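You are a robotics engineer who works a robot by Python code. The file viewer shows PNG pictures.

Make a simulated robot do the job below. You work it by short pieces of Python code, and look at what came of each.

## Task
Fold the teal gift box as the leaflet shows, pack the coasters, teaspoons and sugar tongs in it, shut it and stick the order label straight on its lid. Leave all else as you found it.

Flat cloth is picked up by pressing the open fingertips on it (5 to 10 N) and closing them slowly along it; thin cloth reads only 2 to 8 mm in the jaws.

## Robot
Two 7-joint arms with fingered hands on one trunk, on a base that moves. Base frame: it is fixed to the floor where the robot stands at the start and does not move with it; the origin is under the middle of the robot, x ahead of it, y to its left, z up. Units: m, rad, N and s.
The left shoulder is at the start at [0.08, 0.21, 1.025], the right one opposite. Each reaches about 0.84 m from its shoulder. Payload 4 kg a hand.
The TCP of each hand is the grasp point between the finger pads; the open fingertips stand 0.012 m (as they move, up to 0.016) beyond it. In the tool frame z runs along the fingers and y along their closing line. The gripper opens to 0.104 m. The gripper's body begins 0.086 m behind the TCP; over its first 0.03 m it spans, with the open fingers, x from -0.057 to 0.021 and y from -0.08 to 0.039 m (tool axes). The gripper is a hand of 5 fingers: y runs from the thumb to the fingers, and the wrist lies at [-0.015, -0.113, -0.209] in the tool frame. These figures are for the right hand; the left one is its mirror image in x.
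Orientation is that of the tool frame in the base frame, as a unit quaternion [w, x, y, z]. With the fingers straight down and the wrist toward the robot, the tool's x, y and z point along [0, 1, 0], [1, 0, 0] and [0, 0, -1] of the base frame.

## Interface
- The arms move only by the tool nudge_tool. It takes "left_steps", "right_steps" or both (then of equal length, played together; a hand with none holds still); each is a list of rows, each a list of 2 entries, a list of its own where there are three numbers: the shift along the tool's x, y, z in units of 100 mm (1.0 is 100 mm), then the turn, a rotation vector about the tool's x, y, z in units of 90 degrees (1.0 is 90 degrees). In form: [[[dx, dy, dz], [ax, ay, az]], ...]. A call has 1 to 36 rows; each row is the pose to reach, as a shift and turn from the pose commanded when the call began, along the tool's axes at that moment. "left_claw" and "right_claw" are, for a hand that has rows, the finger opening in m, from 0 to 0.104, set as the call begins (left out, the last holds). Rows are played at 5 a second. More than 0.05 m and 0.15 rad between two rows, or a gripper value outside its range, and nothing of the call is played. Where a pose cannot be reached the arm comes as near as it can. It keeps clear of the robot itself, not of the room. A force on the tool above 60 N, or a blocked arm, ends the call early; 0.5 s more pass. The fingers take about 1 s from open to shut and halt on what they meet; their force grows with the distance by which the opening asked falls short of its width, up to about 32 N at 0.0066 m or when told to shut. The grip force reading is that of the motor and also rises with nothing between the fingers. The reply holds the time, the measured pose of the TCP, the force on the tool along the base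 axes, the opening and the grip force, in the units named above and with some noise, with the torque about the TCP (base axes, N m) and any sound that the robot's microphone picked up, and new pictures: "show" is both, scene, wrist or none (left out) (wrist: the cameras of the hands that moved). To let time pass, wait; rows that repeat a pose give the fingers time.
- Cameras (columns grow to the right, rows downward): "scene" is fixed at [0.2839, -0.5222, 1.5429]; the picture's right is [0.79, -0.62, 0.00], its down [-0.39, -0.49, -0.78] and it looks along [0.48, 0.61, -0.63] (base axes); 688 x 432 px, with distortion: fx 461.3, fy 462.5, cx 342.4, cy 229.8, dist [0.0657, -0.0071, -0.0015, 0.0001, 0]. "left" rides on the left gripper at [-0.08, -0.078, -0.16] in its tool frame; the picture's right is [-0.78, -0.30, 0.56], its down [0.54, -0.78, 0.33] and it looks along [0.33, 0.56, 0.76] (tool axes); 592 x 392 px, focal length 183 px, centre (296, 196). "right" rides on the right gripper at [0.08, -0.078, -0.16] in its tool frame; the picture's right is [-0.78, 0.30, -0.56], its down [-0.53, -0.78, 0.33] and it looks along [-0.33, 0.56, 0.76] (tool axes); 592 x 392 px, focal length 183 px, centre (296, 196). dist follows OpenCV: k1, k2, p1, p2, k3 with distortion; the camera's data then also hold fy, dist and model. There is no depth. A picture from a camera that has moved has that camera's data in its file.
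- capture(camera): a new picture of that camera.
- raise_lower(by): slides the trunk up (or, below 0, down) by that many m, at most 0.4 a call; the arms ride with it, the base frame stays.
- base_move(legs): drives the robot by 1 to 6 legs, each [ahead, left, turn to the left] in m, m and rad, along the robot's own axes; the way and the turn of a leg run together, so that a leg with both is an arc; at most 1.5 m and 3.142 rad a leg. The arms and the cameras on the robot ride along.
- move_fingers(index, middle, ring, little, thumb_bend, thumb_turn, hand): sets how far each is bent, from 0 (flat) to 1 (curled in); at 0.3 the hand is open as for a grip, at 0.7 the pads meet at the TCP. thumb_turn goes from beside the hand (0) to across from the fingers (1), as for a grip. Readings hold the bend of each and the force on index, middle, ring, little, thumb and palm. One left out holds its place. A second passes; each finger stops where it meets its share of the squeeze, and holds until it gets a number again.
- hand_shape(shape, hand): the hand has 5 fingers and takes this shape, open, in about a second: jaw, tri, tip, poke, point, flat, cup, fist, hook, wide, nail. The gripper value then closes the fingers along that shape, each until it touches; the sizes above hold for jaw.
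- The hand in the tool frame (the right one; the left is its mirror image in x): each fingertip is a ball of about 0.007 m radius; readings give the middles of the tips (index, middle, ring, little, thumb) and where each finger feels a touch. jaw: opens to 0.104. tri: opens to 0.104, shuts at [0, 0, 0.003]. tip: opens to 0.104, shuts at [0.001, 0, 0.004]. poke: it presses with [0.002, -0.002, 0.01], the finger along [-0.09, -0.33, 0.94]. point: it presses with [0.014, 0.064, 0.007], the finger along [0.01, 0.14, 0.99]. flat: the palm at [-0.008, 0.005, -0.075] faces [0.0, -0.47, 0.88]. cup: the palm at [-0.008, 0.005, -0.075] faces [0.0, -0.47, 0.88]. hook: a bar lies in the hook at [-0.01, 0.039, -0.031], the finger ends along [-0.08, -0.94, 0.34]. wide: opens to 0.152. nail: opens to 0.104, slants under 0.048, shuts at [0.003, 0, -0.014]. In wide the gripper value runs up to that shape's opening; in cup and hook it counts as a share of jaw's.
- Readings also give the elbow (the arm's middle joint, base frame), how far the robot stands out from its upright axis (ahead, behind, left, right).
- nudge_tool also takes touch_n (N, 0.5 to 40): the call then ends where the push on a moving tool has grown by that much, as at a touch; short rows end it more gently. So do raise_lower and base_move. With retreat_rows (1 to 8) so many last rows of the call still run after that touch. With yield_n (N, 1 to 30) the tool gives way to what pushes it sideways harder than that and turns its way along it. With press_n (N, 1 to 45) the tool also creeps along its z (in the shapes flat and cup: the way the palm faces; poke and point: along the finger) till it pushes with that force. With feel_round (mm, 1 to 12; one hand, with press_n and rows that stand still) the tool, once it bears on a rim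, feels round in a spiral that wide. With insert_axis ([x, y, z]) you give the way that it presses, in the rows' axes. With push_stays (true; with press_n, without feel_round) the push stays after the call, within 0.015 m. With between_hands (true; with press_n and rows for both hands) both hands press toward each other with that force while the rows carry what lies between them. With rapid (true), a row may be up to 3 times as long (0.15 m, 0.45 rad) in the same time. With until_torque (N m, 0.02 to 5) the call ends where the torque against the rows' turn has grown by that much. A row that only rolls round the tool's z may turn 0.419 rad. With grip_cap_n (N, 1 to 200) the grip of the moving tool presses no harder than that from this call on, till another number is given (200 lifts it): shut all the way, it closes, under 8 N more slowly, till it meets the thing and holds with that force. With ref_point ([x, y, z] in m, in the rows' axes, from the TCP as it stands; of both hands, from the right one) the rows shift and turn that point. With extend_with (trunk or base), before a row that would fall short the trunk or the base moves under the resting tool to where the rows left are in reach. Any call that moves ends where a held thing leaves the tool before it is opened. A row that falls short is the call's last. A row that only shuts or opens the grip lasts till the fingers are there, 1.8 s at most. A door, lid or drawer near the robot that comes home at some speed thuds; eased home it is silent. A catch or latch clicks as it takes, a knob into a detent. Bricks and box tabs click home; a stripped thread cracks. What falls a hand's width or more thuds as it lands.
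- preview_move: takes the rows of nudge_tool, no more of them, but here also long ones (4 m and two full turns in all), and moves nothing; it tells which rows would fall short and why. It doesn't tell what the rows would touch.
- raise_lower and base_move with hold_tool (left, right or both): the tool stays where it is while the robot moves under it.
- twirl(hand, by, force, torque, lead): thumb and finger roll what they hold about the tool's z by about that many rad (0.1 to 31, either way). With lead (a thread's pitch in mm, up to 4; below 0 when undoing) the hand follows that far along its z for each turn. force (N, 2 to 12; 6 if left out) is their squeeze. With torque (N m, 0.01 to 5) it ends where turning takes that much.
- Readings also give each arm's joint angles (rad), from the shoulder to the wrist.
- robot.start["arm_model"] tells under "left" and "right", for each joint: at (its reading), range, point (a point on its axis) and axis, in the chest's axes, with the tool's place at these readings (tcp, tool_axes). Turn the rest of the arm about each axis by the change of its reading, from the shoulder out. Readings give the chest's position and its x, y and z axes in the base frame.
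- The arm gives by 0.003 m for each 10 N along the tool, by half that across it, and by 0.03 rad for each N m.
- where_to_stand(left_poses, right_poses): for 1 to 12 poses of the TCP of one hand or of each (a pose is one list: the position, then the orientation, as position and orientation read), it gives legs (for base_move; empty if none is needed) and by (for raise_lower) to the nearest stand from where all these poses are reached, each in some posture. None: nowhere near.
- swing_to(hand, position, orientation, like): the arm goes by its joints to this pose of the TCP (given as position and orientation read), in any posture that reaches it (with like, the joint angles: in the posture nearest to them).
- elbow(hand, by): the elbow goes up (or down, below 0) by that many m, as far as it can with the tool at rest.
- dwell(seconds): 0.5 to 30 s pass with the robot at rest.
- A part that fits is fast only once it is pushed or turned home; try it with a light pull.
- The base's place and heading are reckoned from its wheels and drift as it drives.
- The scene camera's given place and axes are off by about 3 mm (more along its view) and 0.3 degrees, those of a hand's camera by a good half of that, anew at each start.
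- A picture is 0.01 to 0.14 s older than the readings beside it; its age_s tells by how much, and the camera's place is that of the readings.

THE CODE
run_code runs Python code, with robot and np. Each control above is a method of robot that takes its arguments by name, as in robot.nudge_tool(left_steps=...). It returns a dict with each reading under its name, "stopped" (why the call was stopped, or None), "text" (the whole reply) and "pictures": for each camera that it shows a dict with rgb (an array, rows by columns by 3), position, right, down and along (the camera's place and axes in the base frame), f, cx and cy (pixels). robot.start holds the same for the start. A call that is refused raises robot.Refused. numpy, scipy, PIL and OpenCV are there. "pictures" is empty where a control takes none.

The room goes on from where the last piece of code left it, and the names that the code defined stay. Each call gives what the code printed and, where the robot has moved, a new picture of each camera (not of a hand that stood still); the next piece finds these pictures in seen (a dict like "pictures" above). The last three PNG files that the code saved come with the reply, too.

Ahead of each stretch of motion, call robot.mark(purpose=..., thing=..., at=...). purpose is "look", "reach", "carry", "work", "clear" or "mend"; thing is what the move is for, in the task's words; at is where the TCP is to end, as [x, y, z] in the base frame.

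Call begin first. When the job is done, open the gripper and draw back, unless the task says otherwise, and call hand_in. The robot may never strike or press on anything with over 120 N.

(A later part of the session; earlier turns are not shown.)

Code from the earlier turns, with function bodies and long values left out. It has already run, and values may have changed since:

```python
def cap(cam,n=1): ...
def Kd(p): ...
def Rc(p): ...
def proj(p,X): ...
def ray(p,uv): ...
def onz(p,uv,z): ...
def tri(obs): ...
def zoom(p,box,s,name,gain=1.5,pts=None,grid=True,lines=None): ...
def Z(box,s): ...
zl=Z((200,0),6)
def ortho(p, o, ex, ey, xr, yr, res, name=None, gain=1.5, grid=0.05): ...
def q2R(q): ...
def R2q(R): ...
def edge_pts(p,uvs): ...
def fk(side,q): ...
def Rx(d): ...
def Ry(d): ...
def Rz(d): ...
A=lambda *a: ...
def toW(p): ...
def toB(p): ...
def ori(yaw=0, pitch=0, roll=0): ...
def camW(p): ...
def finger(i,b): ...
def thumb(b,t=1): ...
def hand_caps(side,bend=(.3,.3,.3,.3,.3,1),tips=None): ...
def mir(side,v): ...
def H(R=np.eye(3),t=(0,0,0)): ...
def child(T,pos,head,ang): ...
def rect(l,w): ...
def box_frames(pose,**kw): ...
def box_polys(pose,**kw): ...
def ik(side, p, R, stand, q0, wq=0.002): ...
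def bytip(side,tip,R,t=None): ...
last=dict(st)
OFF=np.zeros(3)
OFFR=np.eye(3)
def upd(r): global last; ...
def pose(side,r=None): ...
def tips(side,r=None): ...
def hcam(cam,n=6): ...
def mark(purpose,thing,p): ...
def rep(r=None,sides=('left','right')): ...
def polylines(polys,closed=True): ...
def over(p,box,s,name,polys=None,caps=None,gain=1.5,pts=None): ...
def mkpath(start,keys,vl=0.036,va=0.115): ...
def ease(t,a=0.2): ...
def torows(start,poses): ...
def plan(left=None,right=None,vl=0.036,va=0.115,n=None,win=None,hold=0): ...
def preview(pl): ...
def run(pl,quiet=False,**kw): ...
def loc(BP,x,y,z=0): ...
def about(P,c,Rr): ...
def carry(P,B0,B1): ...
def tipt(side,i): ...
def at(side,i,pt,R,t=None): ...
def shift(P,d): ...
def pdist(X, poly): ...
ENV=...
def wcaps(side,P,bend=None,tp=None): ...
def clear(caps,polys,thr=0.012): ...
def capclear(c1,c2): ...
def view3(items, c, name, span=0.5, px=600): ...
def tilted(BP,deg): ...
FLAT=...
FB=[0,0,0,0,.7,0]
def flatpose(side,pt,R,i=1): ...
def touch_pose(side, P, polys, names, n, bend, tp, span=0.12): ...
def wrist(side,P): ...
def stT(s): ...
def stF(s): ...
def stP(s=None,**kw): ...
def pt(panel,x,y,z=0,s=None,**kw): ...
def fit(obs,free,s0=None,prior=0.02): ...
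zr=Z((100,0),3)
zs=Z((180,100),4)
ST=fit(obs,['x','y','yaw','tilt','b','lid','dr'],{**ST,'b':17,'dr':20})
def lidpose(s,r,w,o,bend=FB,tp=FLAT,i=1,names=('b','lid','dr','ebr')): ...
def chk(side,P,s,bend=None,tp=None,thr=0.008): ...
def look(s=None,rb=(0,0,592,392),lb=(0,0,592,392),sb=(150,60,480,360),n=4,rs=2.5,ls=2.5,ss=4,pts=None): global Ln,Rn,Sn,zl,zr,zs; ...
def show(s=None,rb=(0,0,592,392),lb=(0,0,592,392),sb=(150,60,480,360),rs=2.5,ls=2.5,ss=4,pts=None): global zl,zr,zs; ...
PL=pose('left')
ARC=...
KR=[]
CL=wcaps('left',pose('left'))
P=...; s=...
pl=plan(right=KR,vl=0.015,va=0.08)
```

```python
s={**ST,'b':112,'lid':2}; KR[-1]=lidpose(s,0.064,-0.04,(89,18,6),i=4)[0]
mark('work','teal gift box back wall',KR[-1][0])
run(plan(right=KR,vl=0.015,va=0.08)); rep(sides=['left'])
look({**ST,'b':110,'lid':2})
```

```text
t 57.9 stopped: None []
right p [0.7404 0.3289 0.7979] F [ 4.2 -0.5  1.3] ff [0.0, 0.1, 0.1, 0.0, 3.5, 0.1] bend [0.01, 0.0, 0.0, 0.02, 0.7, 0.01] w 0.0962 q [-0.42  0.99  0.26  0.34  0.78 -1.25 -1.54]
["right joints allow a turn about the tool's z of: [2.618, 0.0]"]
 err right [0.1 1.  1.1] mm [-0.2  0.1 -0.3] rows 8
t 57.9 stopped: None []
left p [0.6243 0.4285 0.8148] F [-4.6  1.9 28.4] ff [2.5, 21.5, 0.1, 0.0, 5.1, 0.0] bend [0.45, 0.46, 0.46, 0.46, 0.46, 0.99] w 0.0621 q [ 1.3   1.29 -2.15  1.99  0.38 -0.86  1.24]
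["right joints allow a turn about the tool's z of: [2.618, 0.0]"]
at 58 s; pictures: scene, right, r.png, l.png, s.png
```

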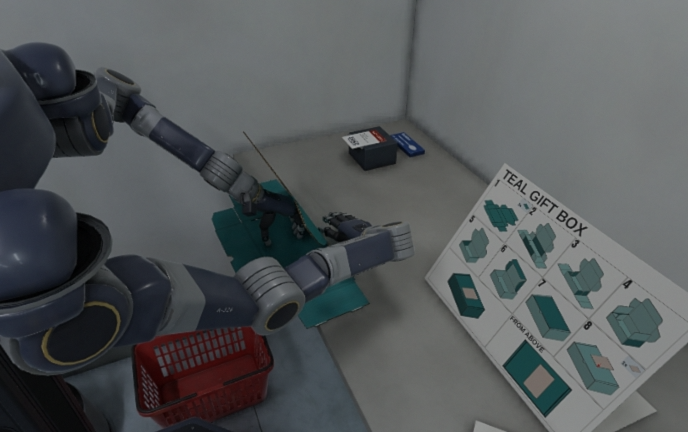

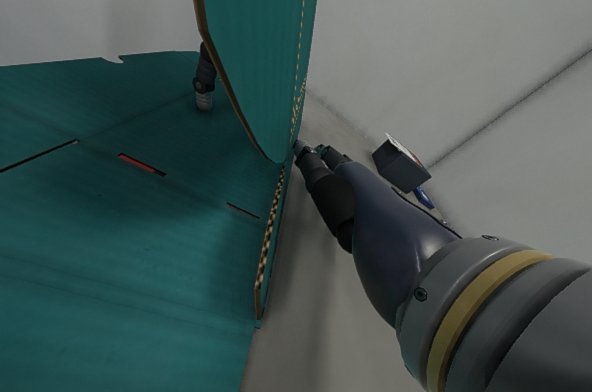

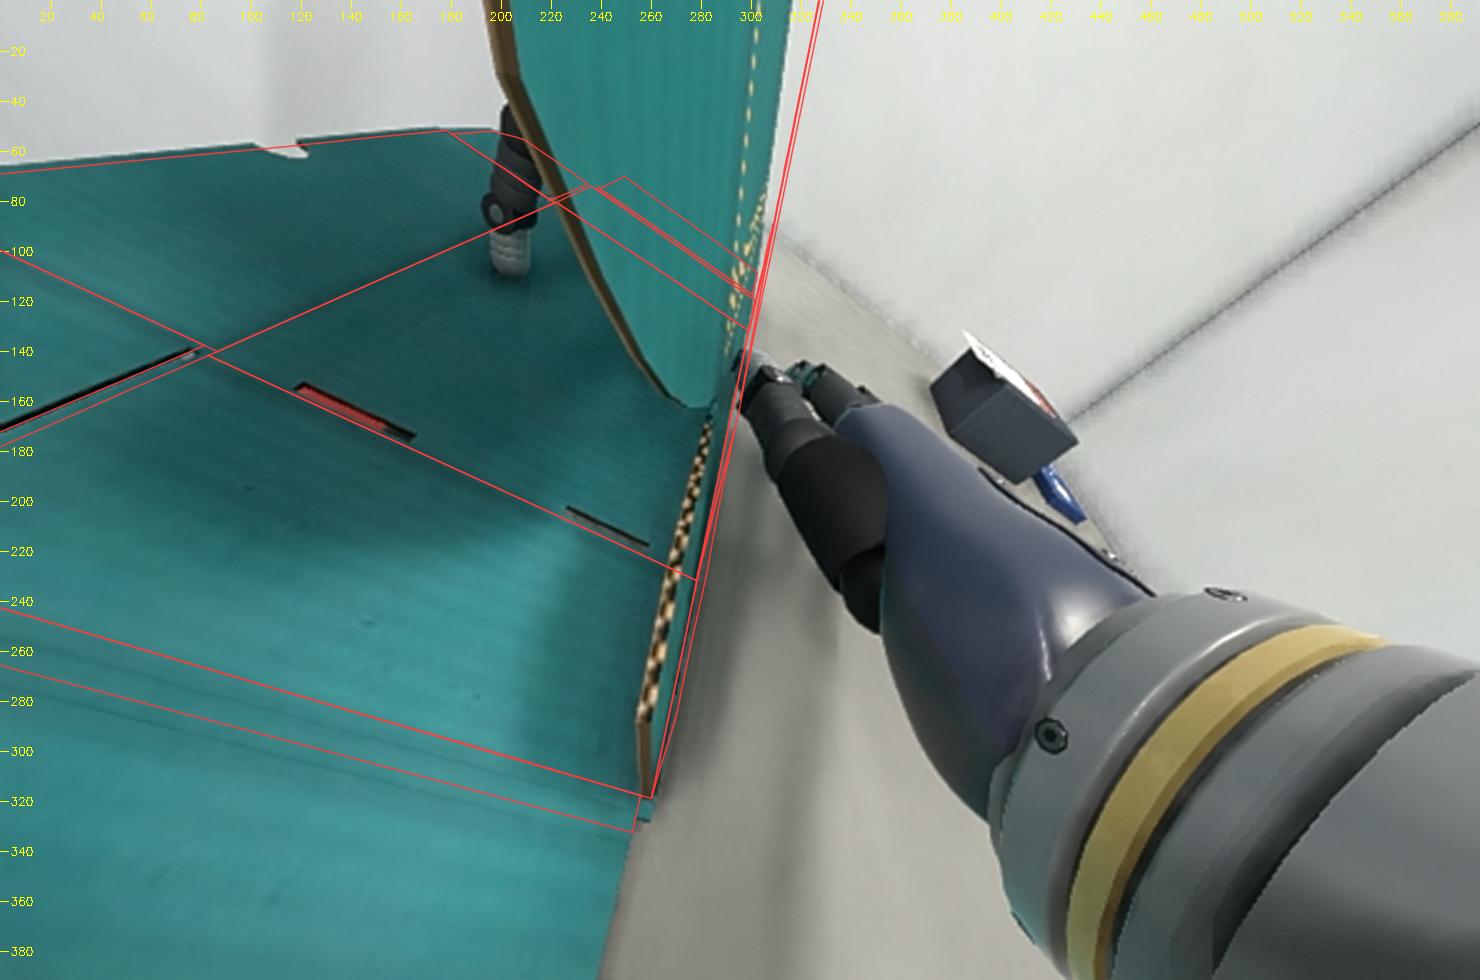

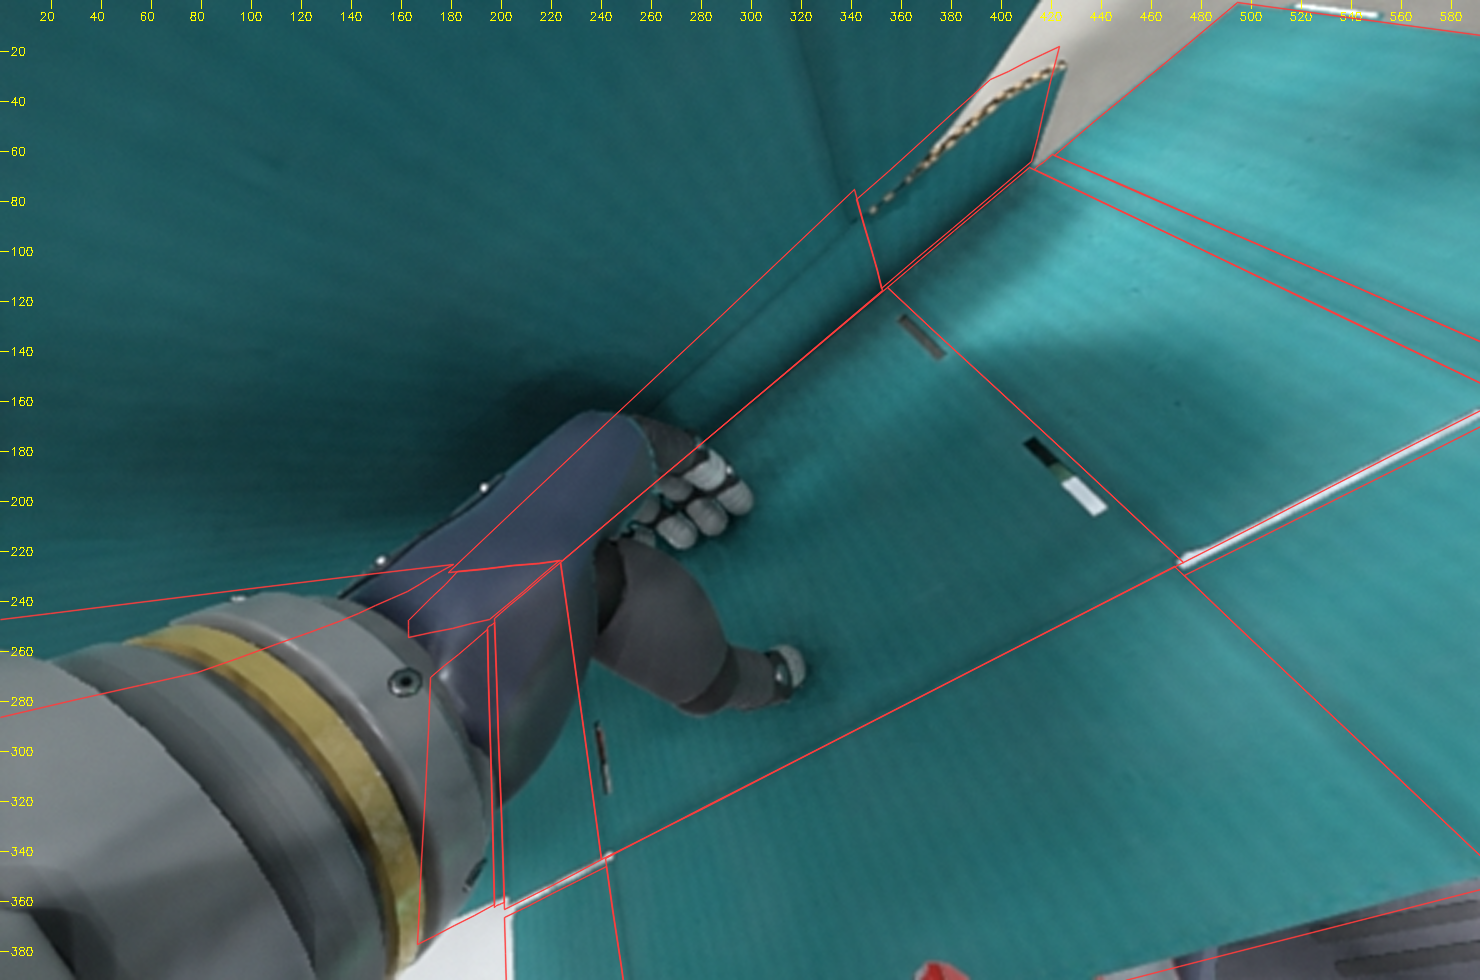

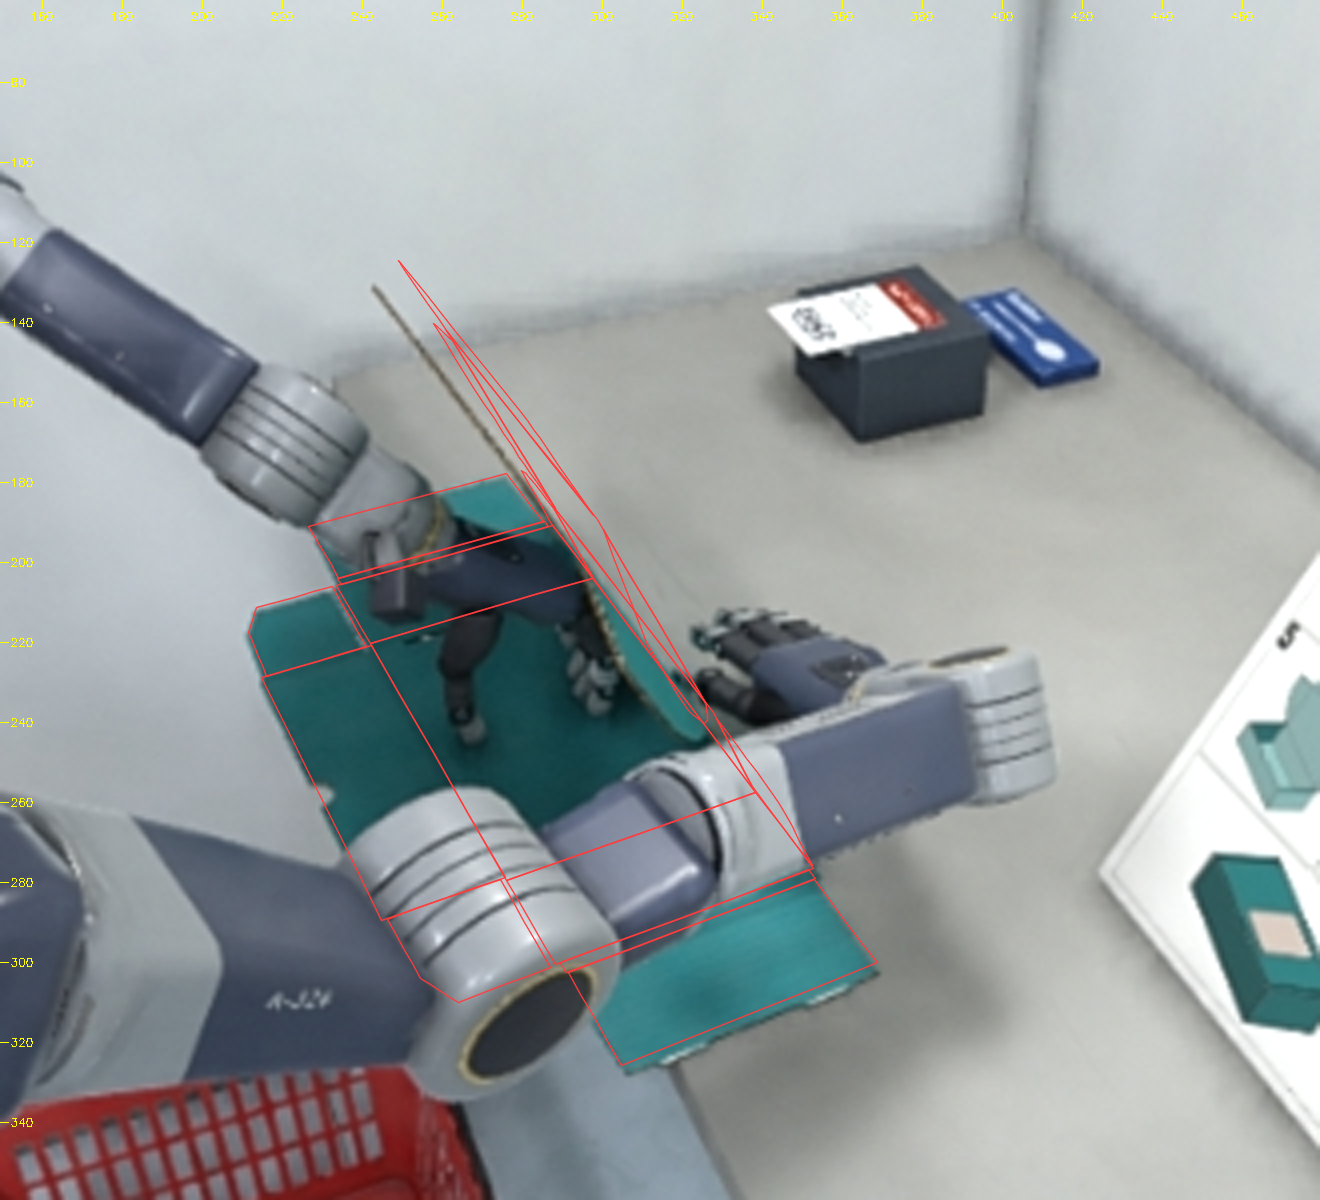

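```python
k=shift(pose('right'),(0.042,-0.012,0.003))
print(chk('right',k,{**ST,'b':85},FB,FLAT))
mark('clear','teal gift box back wall',k[0])
pl=plan(right=[k],n=4); preview(pl); run(pl)
look({**ST,'b':95,'lid':2})
```

```text
({}, array([-0.33,  1.15,  0.25,  0.05,  0.79, -1.17, -1.65]), np.float64(0.0141))
right hand would fall short: row 3, 4 (row 3: joint 4 at its end (1 is at the shoulder); short by 0.013 m and 0.0 rad; the last pose is in reach with the trunk moved by -0.05 m; with extend_with the robot looks for a place from which the rows are in reach)
right fingertips at the last pose, as now bent (base frame): [[0.847, 0.196, 0.852], [0.87, 0.202, 0.849], [0.89, 0.189, 0.848], [0.906, 0.158, 0.846], [0.811, 0.157, 0.864]]
t 59.0 stopped: None []
right p [0.7613 0.3221 0.7995] F [ 2.2 -0.5  1. ] ff [0.0, 0.1, 0.1, 0.1, 2.0, 0.0] bend [0.01, 0.0, 0.0, 0.02, 0.32, 0.0] w 0.0962 q [-0.35  1.16  0.26  0.02  0.79 -1.17 -1.66]
['right hand out of reach, approached as far as the arm can: row 3 (row 3: joint 4 at its end (1 is at the shoulder); short by 0.013 m and 0.0 rad)', "right joints allow a turn about the tool's z of: [2.618, 0.0]"]
 err right [-21.1   5.3  -1.4] mm [-0.1 -0.2  0.2] rows 4
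at 59 s; pictures: scene, right, left, r.png, l.png, s.png
```

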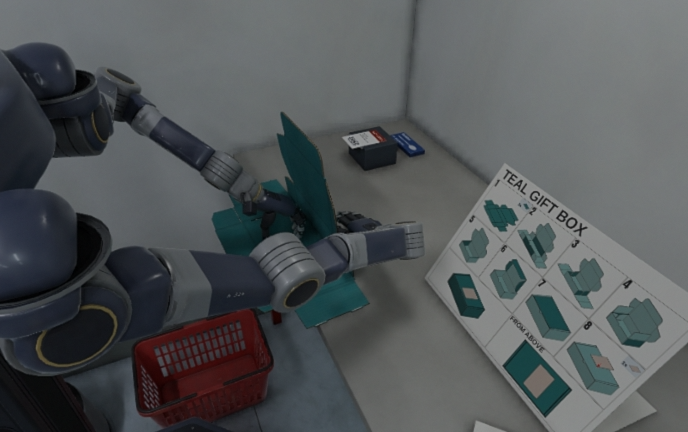

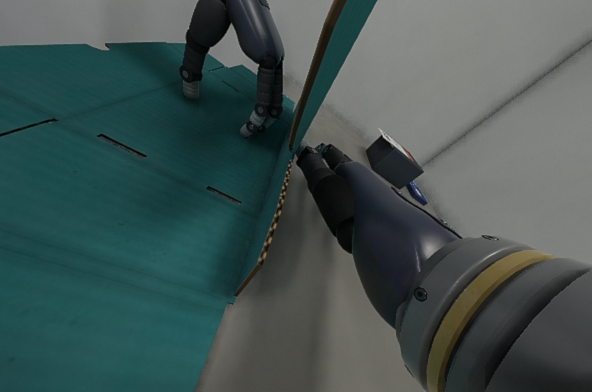

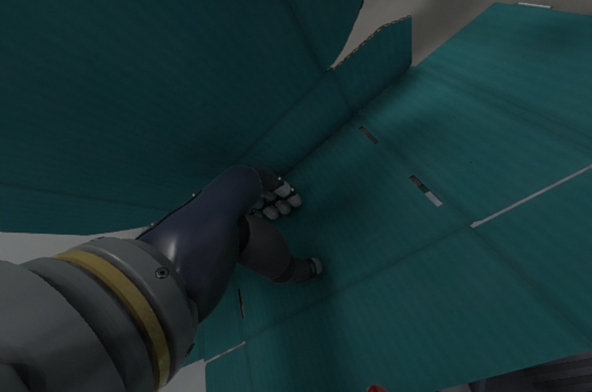

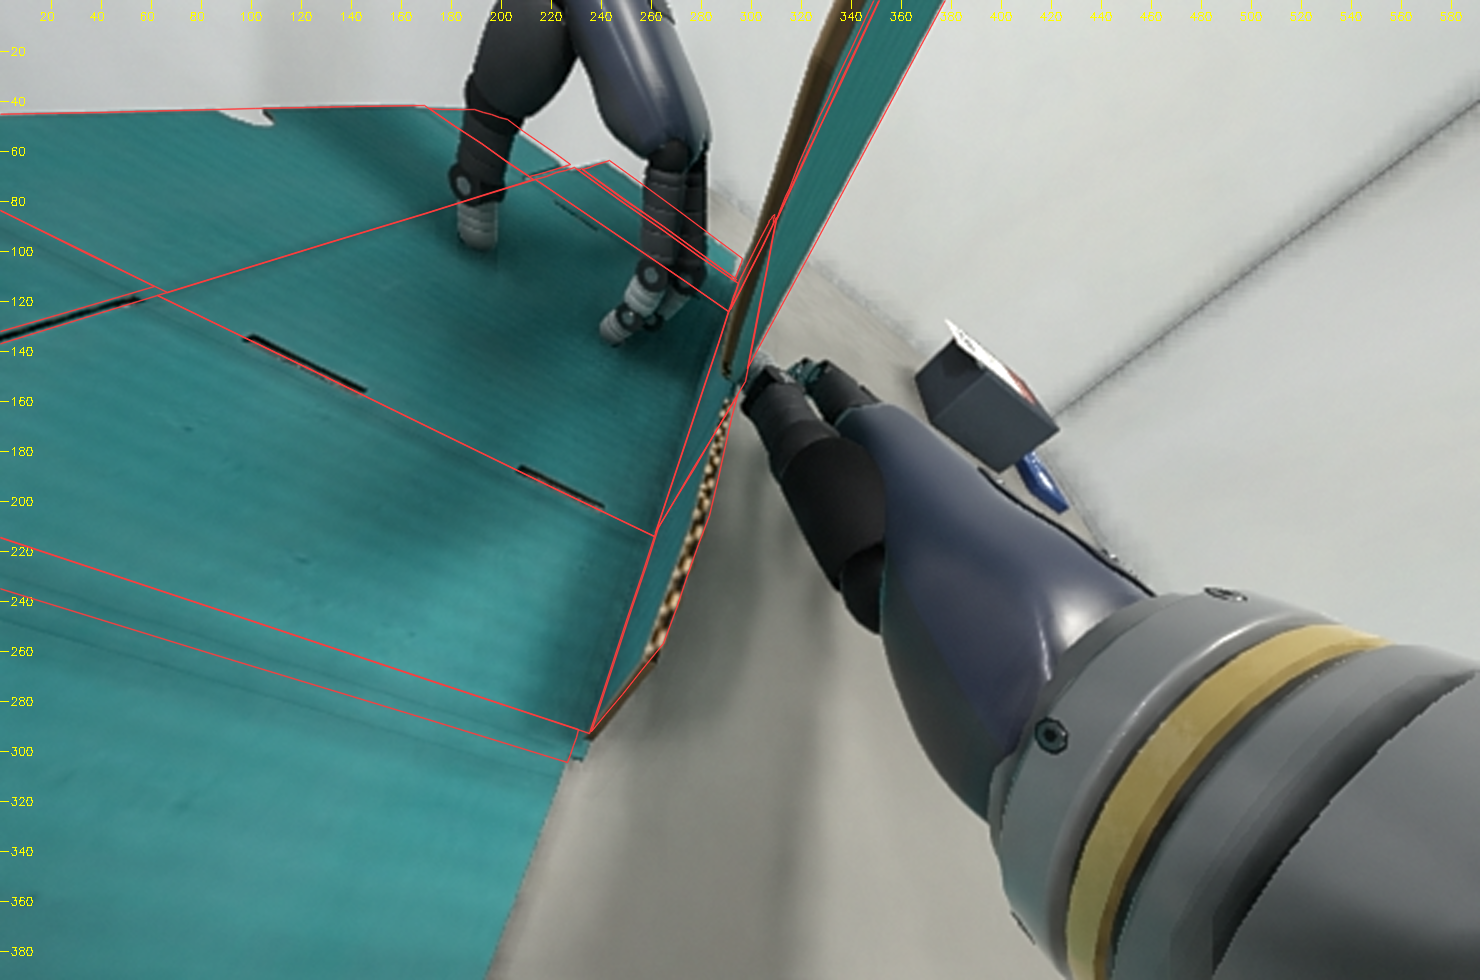

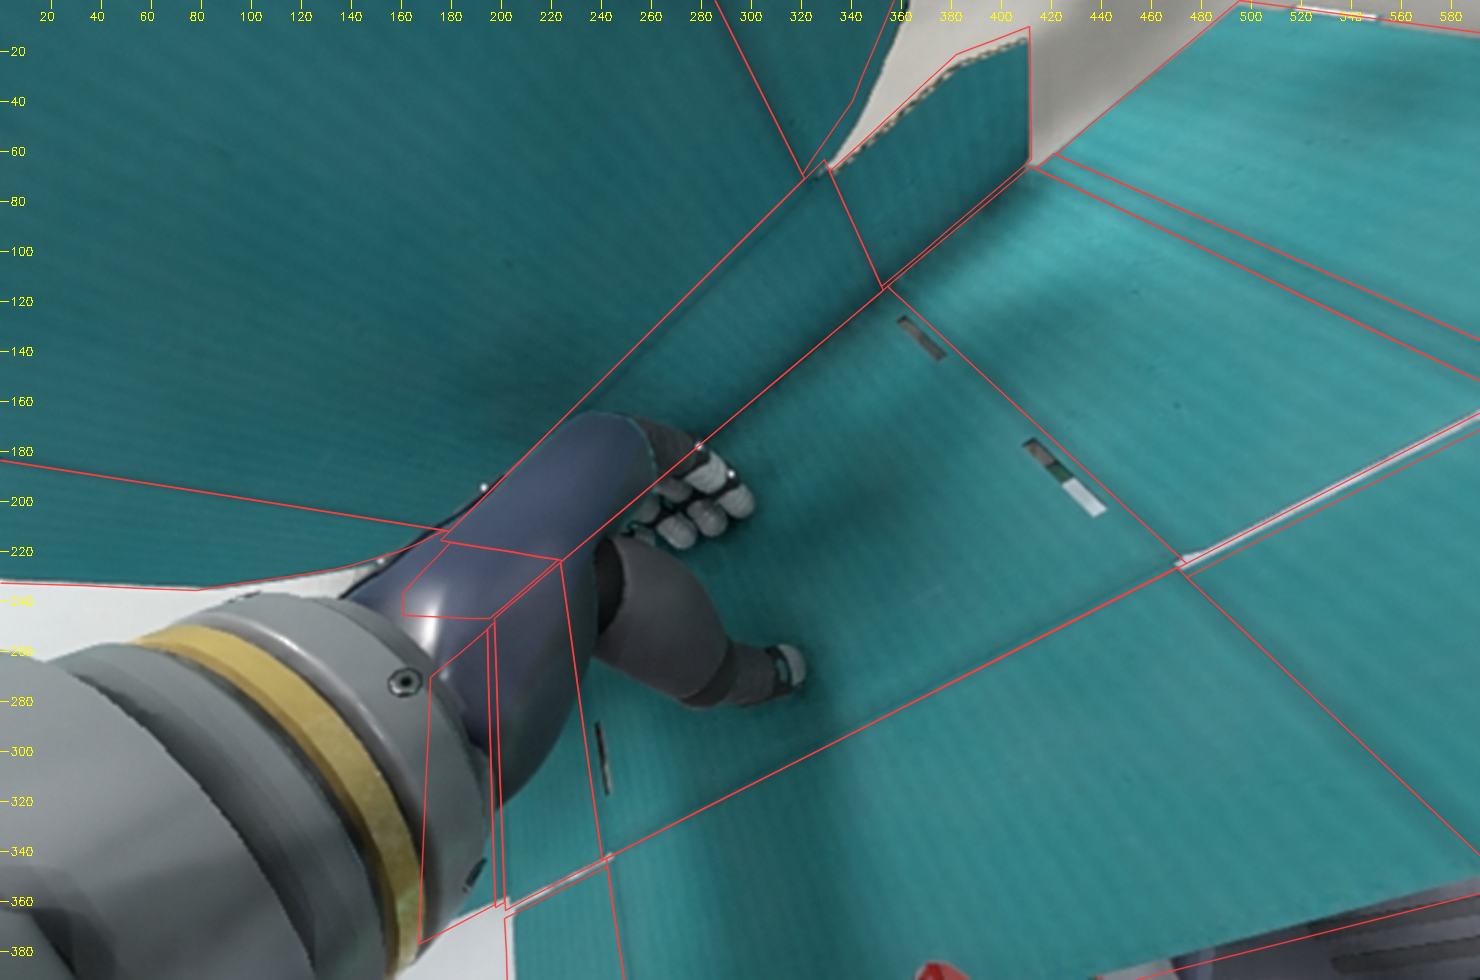

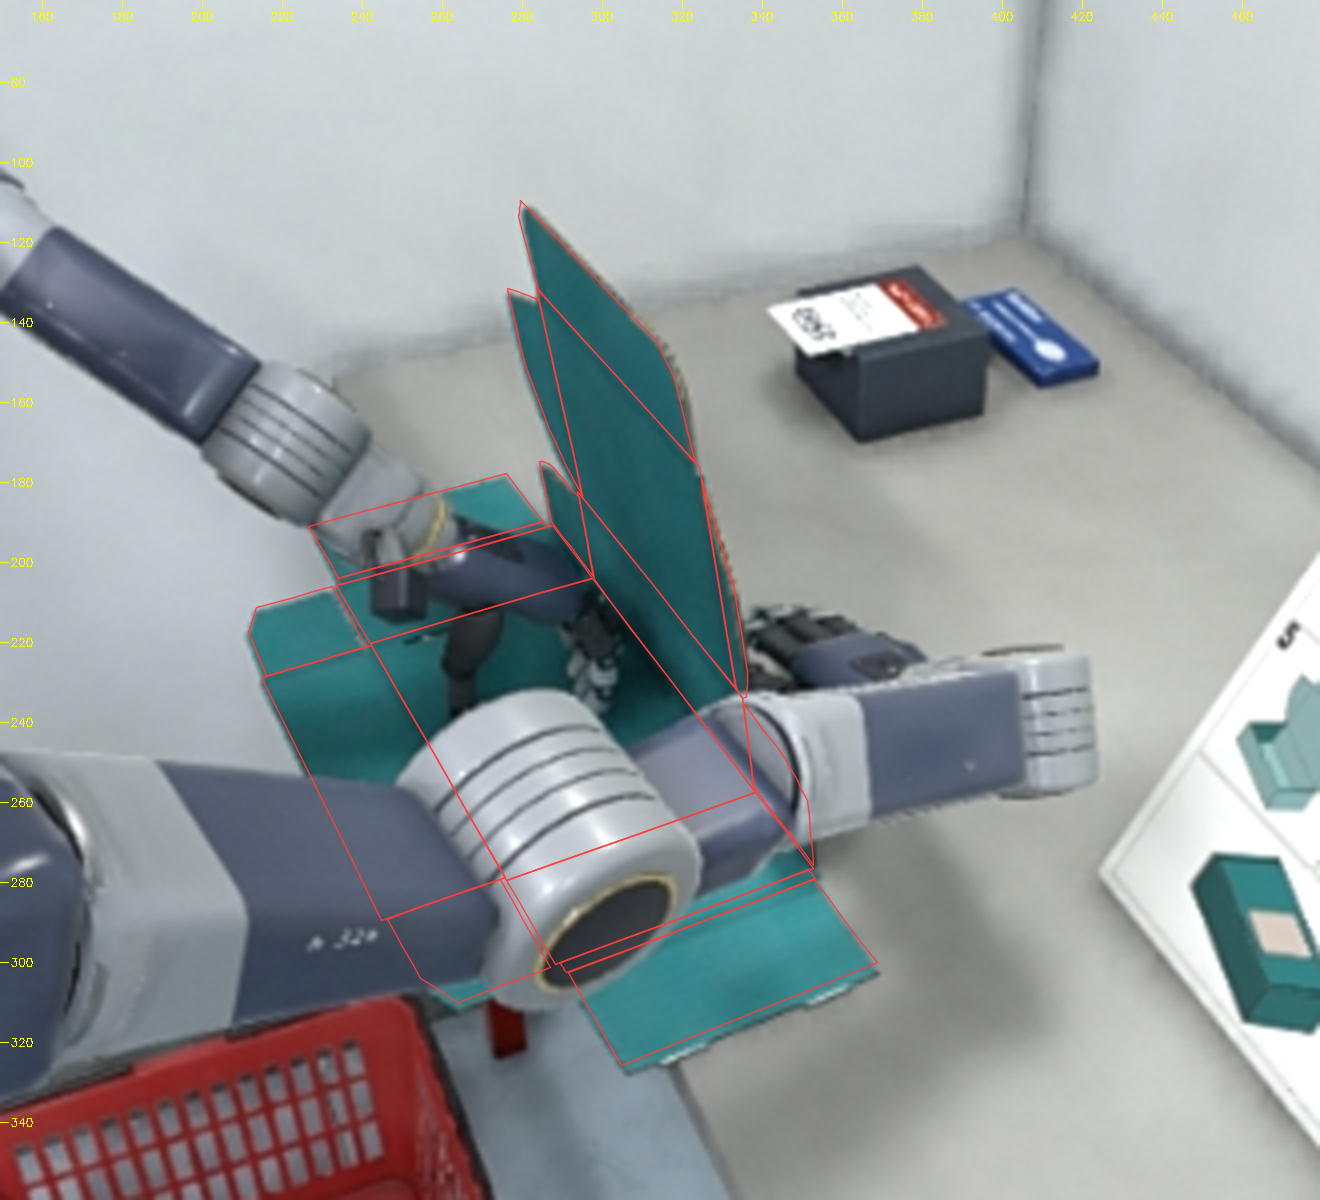

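```python
import re,ast
def cmdoff(side):
    r=robot.preview_move(**{side+'_steps':[[[0,0,0],[0,0,0]]]})
    m=re.search(r'base frame\): (\[\[.*\]\])',r['text']); T=np.array(ast.literal_eval(m.group(1)))
    T=toW(T)@OFFR.T+OFF
    return (T-tips(side)).mean(0),r
for s_ in ('left','right'):
    d,r=cmdoff(s_); print(s_,d,r.keys(),r['text'][:200])
ST.update(b=96.5,lid=2)
CB=[0.46,0.46,0.46,0.46,0.7,0.0]; CT=np.array(last['left_fingertips']); CT[4]=FLAT[4]*A(-1,1,1)
PL=pose('left'); c=tips('left')[1]
PL2=about(PL,c,Ry(-33)); CL=wcaps('left',PL2,CB,CT)
print(chk('left',PL2,ST,CB,CT,0.02))
for b_ in (130,135,140): print(b_,clear(CL,{k:v for k,v in stP(b=b_,lid=3).items() if k!='floor'},0.02))
KR=[]
for b_,l_,r_,w_,o in [(112,2,0.064,-0.04,(89,18,5)),(124,2,0.064,-0.04,(89,17,0)),(134,2,0.064,-0.04,(89,16,-5))]:
    s={**ST,'b':b_,'lid':l_}
    P,who,rw=lidpose(s,r_,w_,o,i=4); KR.append(P)
    print(b_,who,np.round(rw,3),*chk('right',P,s,FB,FLAT,0.012),P[0]+P[1]@FLAT[4],capclear(CL,wcaps('right',P,FB,FLAT)))
view3([wcaps('right',P,FB,FLAT),CL,ENV,stP(s)],A(0.62,0.3,0.94),'s.png',0.6)
preview(plan(left=[PL2]))
```

```text
left [-0.0041  0.0006 -0.0141] dict_keys(['stopped', 'text', 'every row is in reach', 'left fingertips at the last pose, as now bent (base frame)', 'pictures']) every row is in reach
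left fingertips at the last pose, as now bent (base frame): [[0.745, 0.245, 0.796], [0.749, 0.262, 0.796], [0.754, 0.277, 0.8], [0.76, 0.292, 0.812], [0.671, 0.27, 0.799]]
right [ 0.0004 -0.0002 -0.0014] dict_keys(['stopped', 'text', 'every row is in reach', 'right fingertips at the last pose, as now bent (base frame)', 'pictures']) every row is in reach
right fingertips at the last pose, as now bent (base frame): [[0.828, 0.205, 0.852], [0.852, 0.212, 0.848], [0.871, 0.199, 0.847], [0.888, 0.169, 0.846], [0.792, 0.168, 0.864]]
({'f0/floor': 1, 'f1/floor': 2, 'f0/table': 3, 'f1/table': 3, 'f2/floor': 6, 'f2/table': 7, 'f3/floor': 17, 'f3/table': 18}, array([ 1.73,  0.95, -2.55,  1.85, -1.07, -0.69,  1.95]), np.float64(0.0001))
130 {'th/lid': 4, 'th/b': 14, 'palm/lid': 16, 'f1/lid': 18, 'f2/lid': 19}
135 {'th/lid': -4, 'palm/lid': 5, 'f1/lid': 7, 'f2/lid': 8, 'th/b': 11, 'f0/lid': 11, 'f3/lid': 12, 'f3/b': 15, 'f1/b': 16, 'f2/b': 16, 'f0/b': 19}
140 {'th/lid': -7, 'palm/lid': -6, 'f1/lid': -3, 'f2/lid': -2, 'f3/lid': 1, 'f0/lid': 1, 'f3/b': 9, 'f1/b': 10, 'f2/b': 10, 'th/b': 11, 'f0/b': 12}
112 th/b [ 0.064 -0.04 ] {'th/b': 0, 'th/lid': 5} [-0.42  0.98  0.25  0.35  0.79 -1.25 -1.55] 0.0 [0.7044 0.3646 0.8636] (np.float64(0.042), 'th/th')
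124 th/b [ 0.064 -0.04 ] {'th/b': 0, 'th/lid': 5} [-0.46  0.86  0.24  0.57  0.77 -1.26 -1.53] 0.0 [0.6919 0.3638 0.8587] (np.float64(0.032), 'th/th')
134 th/b [ 0.064 -0.04 ] {'th/b': 0, 'th/lid': 5} [-0.49  0.78  0.22  0.72  0.76 -1.23 -1.53] 0.0 [0.6824 0.3632 0.8527] (np.float64(0.026), 'th/th')
every row is in reach
left fingertips at the last pose, as now bent (base frame): [[0.745, 0.245, 0.796], [0.749, 0.262, 0.796], [0.752, 0.277, 0.8], [0.751, 0.294, 0.811], [0.682, 0.267, 0.756]]
at 59 s; pictures: scene, s.png
```

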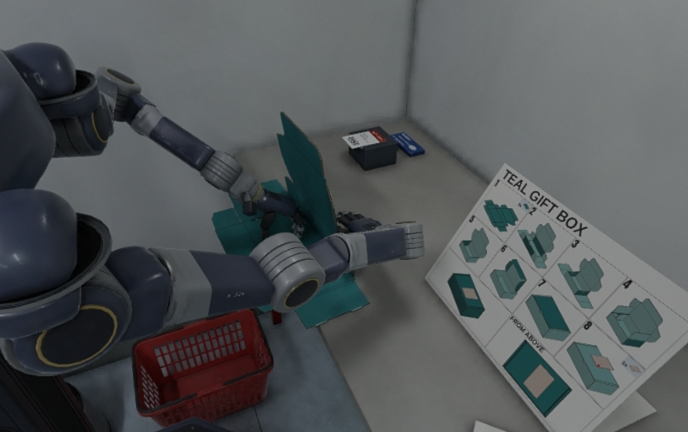

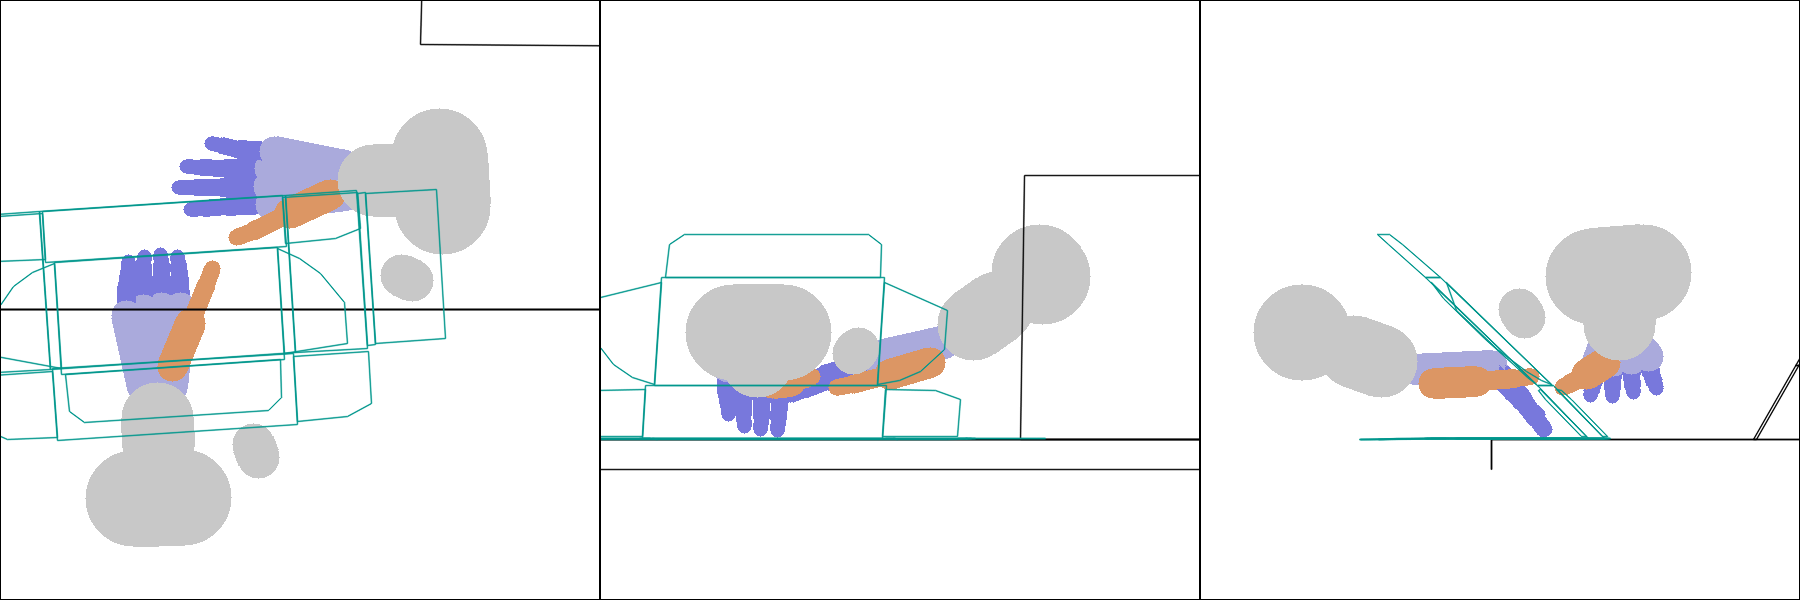

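```python
mark('work','teal gift box back wall',PL2[0])
upd(robot.move_fingers(thumb_turn=0.35,hand='left')); rep(sides=['left']); print(np.array(last['left_fingertips']))
PL=pose('left'); c=tips('left')[1]
PL2=about(PL,c,Ry(-33)); CL=wcaps('left',PL2)
print(chk('left',PL2,ST,thr=0.02), PL2[0]+PL2[1]@tipt('left',4))
for b_ in (130,135): print(b_,clear(CL,{k:v for k,v in stP(b=b_,lid=3).items() if k!='floor'},0.02))
print(cmdoff('left')[0])
```

```text
t 60.5 stopped: None []
left p [0.6239 0.4274 0.8139] F [-5.9  2.3 25.8] ff [4.2, 22.1, 0.0, 0.0, 0.1, 0.0] bend [0.46, 0.46, 0.46, 0.46, 0.44, 0.66] w 0.077 q [ 1.3   1.28 -2.16  1.99  0.36 -0.86  1.24]
[[-0.006   0.037   0.0039]
 [ 0.0108  0.0389  0.004 ]
 [ 0.0277  0.0393  0.0005]
 [ 0.0429  0.0411 -0.0121]
 [-0.0518 -0.0414 -0.0074]]
({'th/floor': -8, 'f0/floor': 1, 'f1/floor': 2, 'f0/table': 2, 'f1/table': 3, 'f2/floor': 5, 'th/f': 6, 'f2/table': 6, 'th/tedge': 13, 'f3/floor': 17, 'f3/table': 18, 'th/table': 20}, array([ 1.85,  0.89, -2.55,  1.85, -1.12, -0.61,  1.89]), np.float64(0.0009)) [0.59   0.3754 0.7753]
130 {'th/f': 6, 'palm/lid': 19}
135 {'th/f': 6, 'palm/lid': 7, 'f1/lid': 10, 'f2/lid': 11, 'f0/lid': 14, 'f3/lid': 14, 'f3/b': 18, 'f1/b': 18, 'f2/b': 19}
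[-0.0013  0.0011 -0.0136]
at 60 s; pictures: scene, left
```

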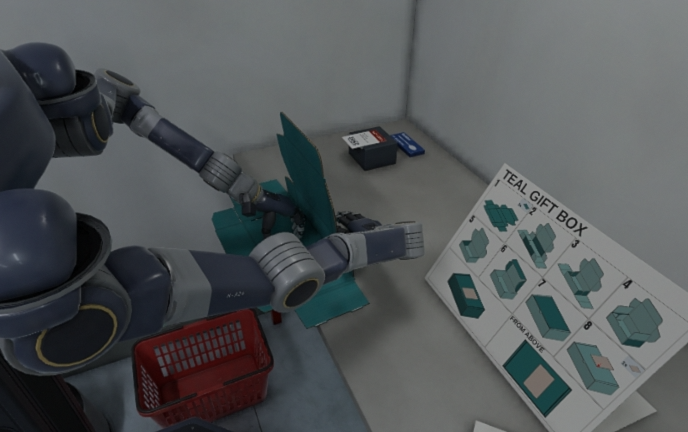

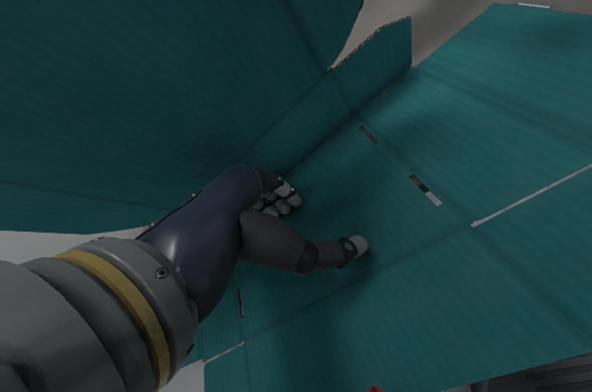

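```python
r=robot.capture(camera='left'); print([k for k in r.keys()])
print(r['text'][:1500])
r=cmdoff('left')[1]; print(r['text'])
```

```text
['stopped', 'text', 'taken', 'pictures']
taken
every row is in reach
left fingertips at the last pose, as now bent (base frame): [[0.745, 0.245, 0.796], [0.749, 0.262, 0.796], [0.754, 0.277, 0.8], [0.76, 0.292, 0.812], [0.657, 0.22, 0.81]]
at 60 s; pictures: scene
```

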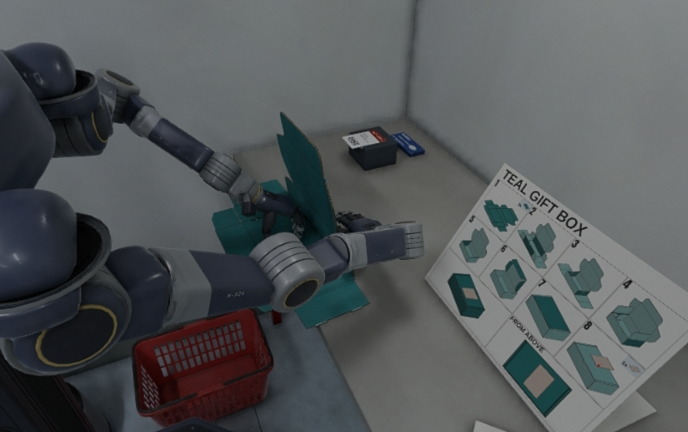

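```python
upd(robot.move_fingers(thumb_turn=0.0,thumb_bend=0.9,hand='left')); rep(sides=['left']); print(np.array(last['left_fingertips']))
PL=pose('left'); c=tips('left')[1]
PL2=about(PL,c,Ry(-33)); CL=wcaps('left',PL2)
print(chk('left',PL2,ST,thr=0.02), PL2[0]+PL2[1]@tipt('left',4))
for b_ in (130,135): print(b_,clear(CL,{k:v for k,v in stP(b=b_,lid=3).items() if k!='floor'},0.02))
```

```text
t 61.8 stopped: None []
left p [0.6239 0.4273 0.8139] F [-5.1  1.4 26.5] ff [4.2, 22.0, 0.0, 0.0, 0.0, 0.0] bend [0.46, 0.46, 0.46, 0.46, 0.94, 0.27] w 0.0494 q [ 1.3   1.28 -2.16  1.99  0.36 -0.86  1.24]
[[-0.006   0.037   0.0039]
 [ 0.0108  0.0389  0.004 ]
 [ 0.0277  0.0393  0.0005]
 [ 0.0428  0.0401 -0.012 ]
 [-0.0532  0.0325 -0.0401]]
({'f0/floor': 1, 'f1/floor': 2, 'f0/table': 2, 'f1/table': 3, 'f2/floor': 5, 'f2/table': 6, 'f3/floor': 16, 'f3/table': 17}, array([ 1.85,  0.89, -2.55,  1.85, -1.12, -0.6 ,  1.9 ]), np.float64(0.0008)) [0.6335 0.3741 0.8435]
130 {'palm/lid': 19}
135 {'palm/lid': 7, 'f1/lid': 10, 'f2/lid': 11, 'f0/lid': 14, 'f3/lid': 14, 'f1/b': 18, 'f3/b': 18, 'f2/b': 19}
at 62 s; pictures: scene, left
```

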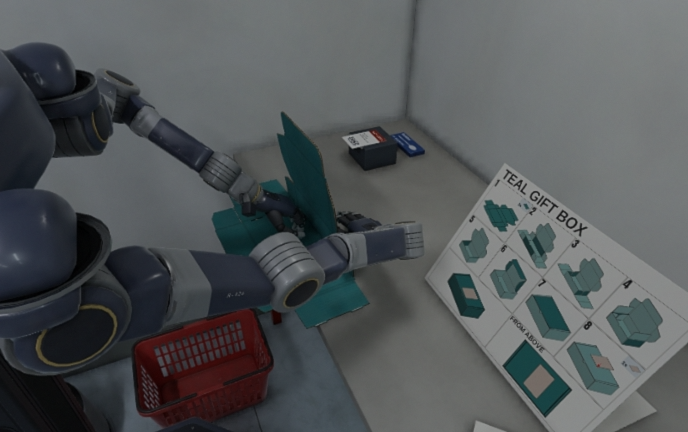

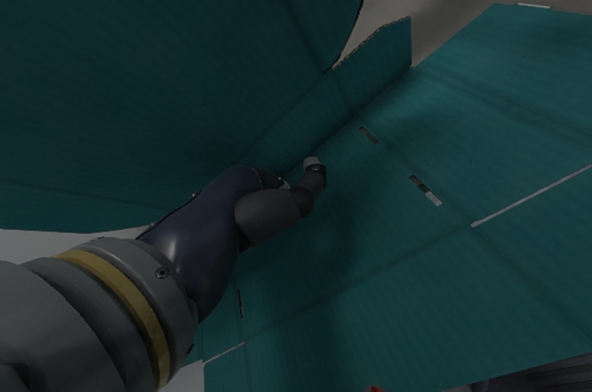

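```python
def inreach(pl):
    r=robot.preview_move(**{s+'_steps':torows(pose(s),ps) for s,ps in pl.items()})
    ok='every row is in reach' in r['text']
    if not ok: print(r['text'].split('fingertips')[0])
    return ok
ps=[]
for i in range(7):
    f=float(ease((i+1)/7,0.25)); ps.append(shift(about(PL,c,Ry(-33*f)),(0,0,0.006*min(1,2*f))))
pl={'left':ps}
assert inreach(pl)
run(pl); print(tips('left'),cmdoff('left')[0])
```

```text
t 63.7 stopped: None []
left p [0.6256 0.4283 0.7914] F [-3.9 -1.1  7. ] ff [7.5, 0.0, 0.0, 0.0, 0.0, 0.1] bend [0.46, 0.35, 0.46, 0.45, 0.98, 0.18] w 0.0599 q [ 1.89  0.88 -2.54  1.87 -1.08 -0.57  1.83]
["left joints allow a turn about the tool's z of: [1.571, -0.175]"]
 err left [-2.6  1.1 -6.7] mm [-0.1  1.4  0.3] rows 7
[[0.6591 0.4227 0.8078]
 [0.6725 0.4405 0.8138]
 [0.6589 0.4564 0.8118]
 [0.6532 0.4717 0.8232]
 [0.6315 0.3702 0.854 ]] [ 0.0012 -0.0005 -0.0061]
at 64 s; pictures: scene, left
```

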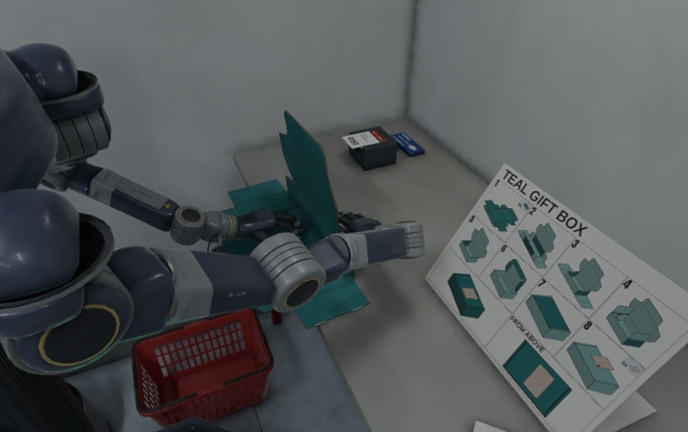

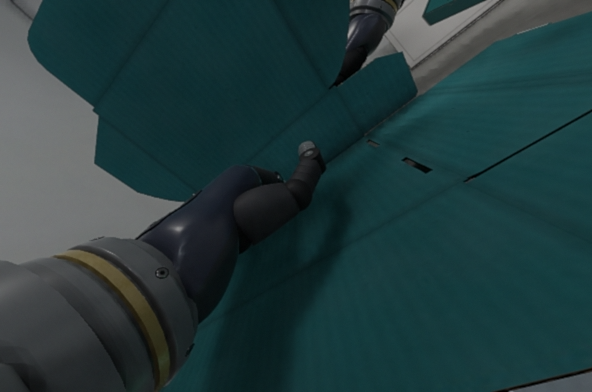

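```python
look(ST,n=3)
```

```text
at 64 s; pictures: r.png, l.png, s.png
```

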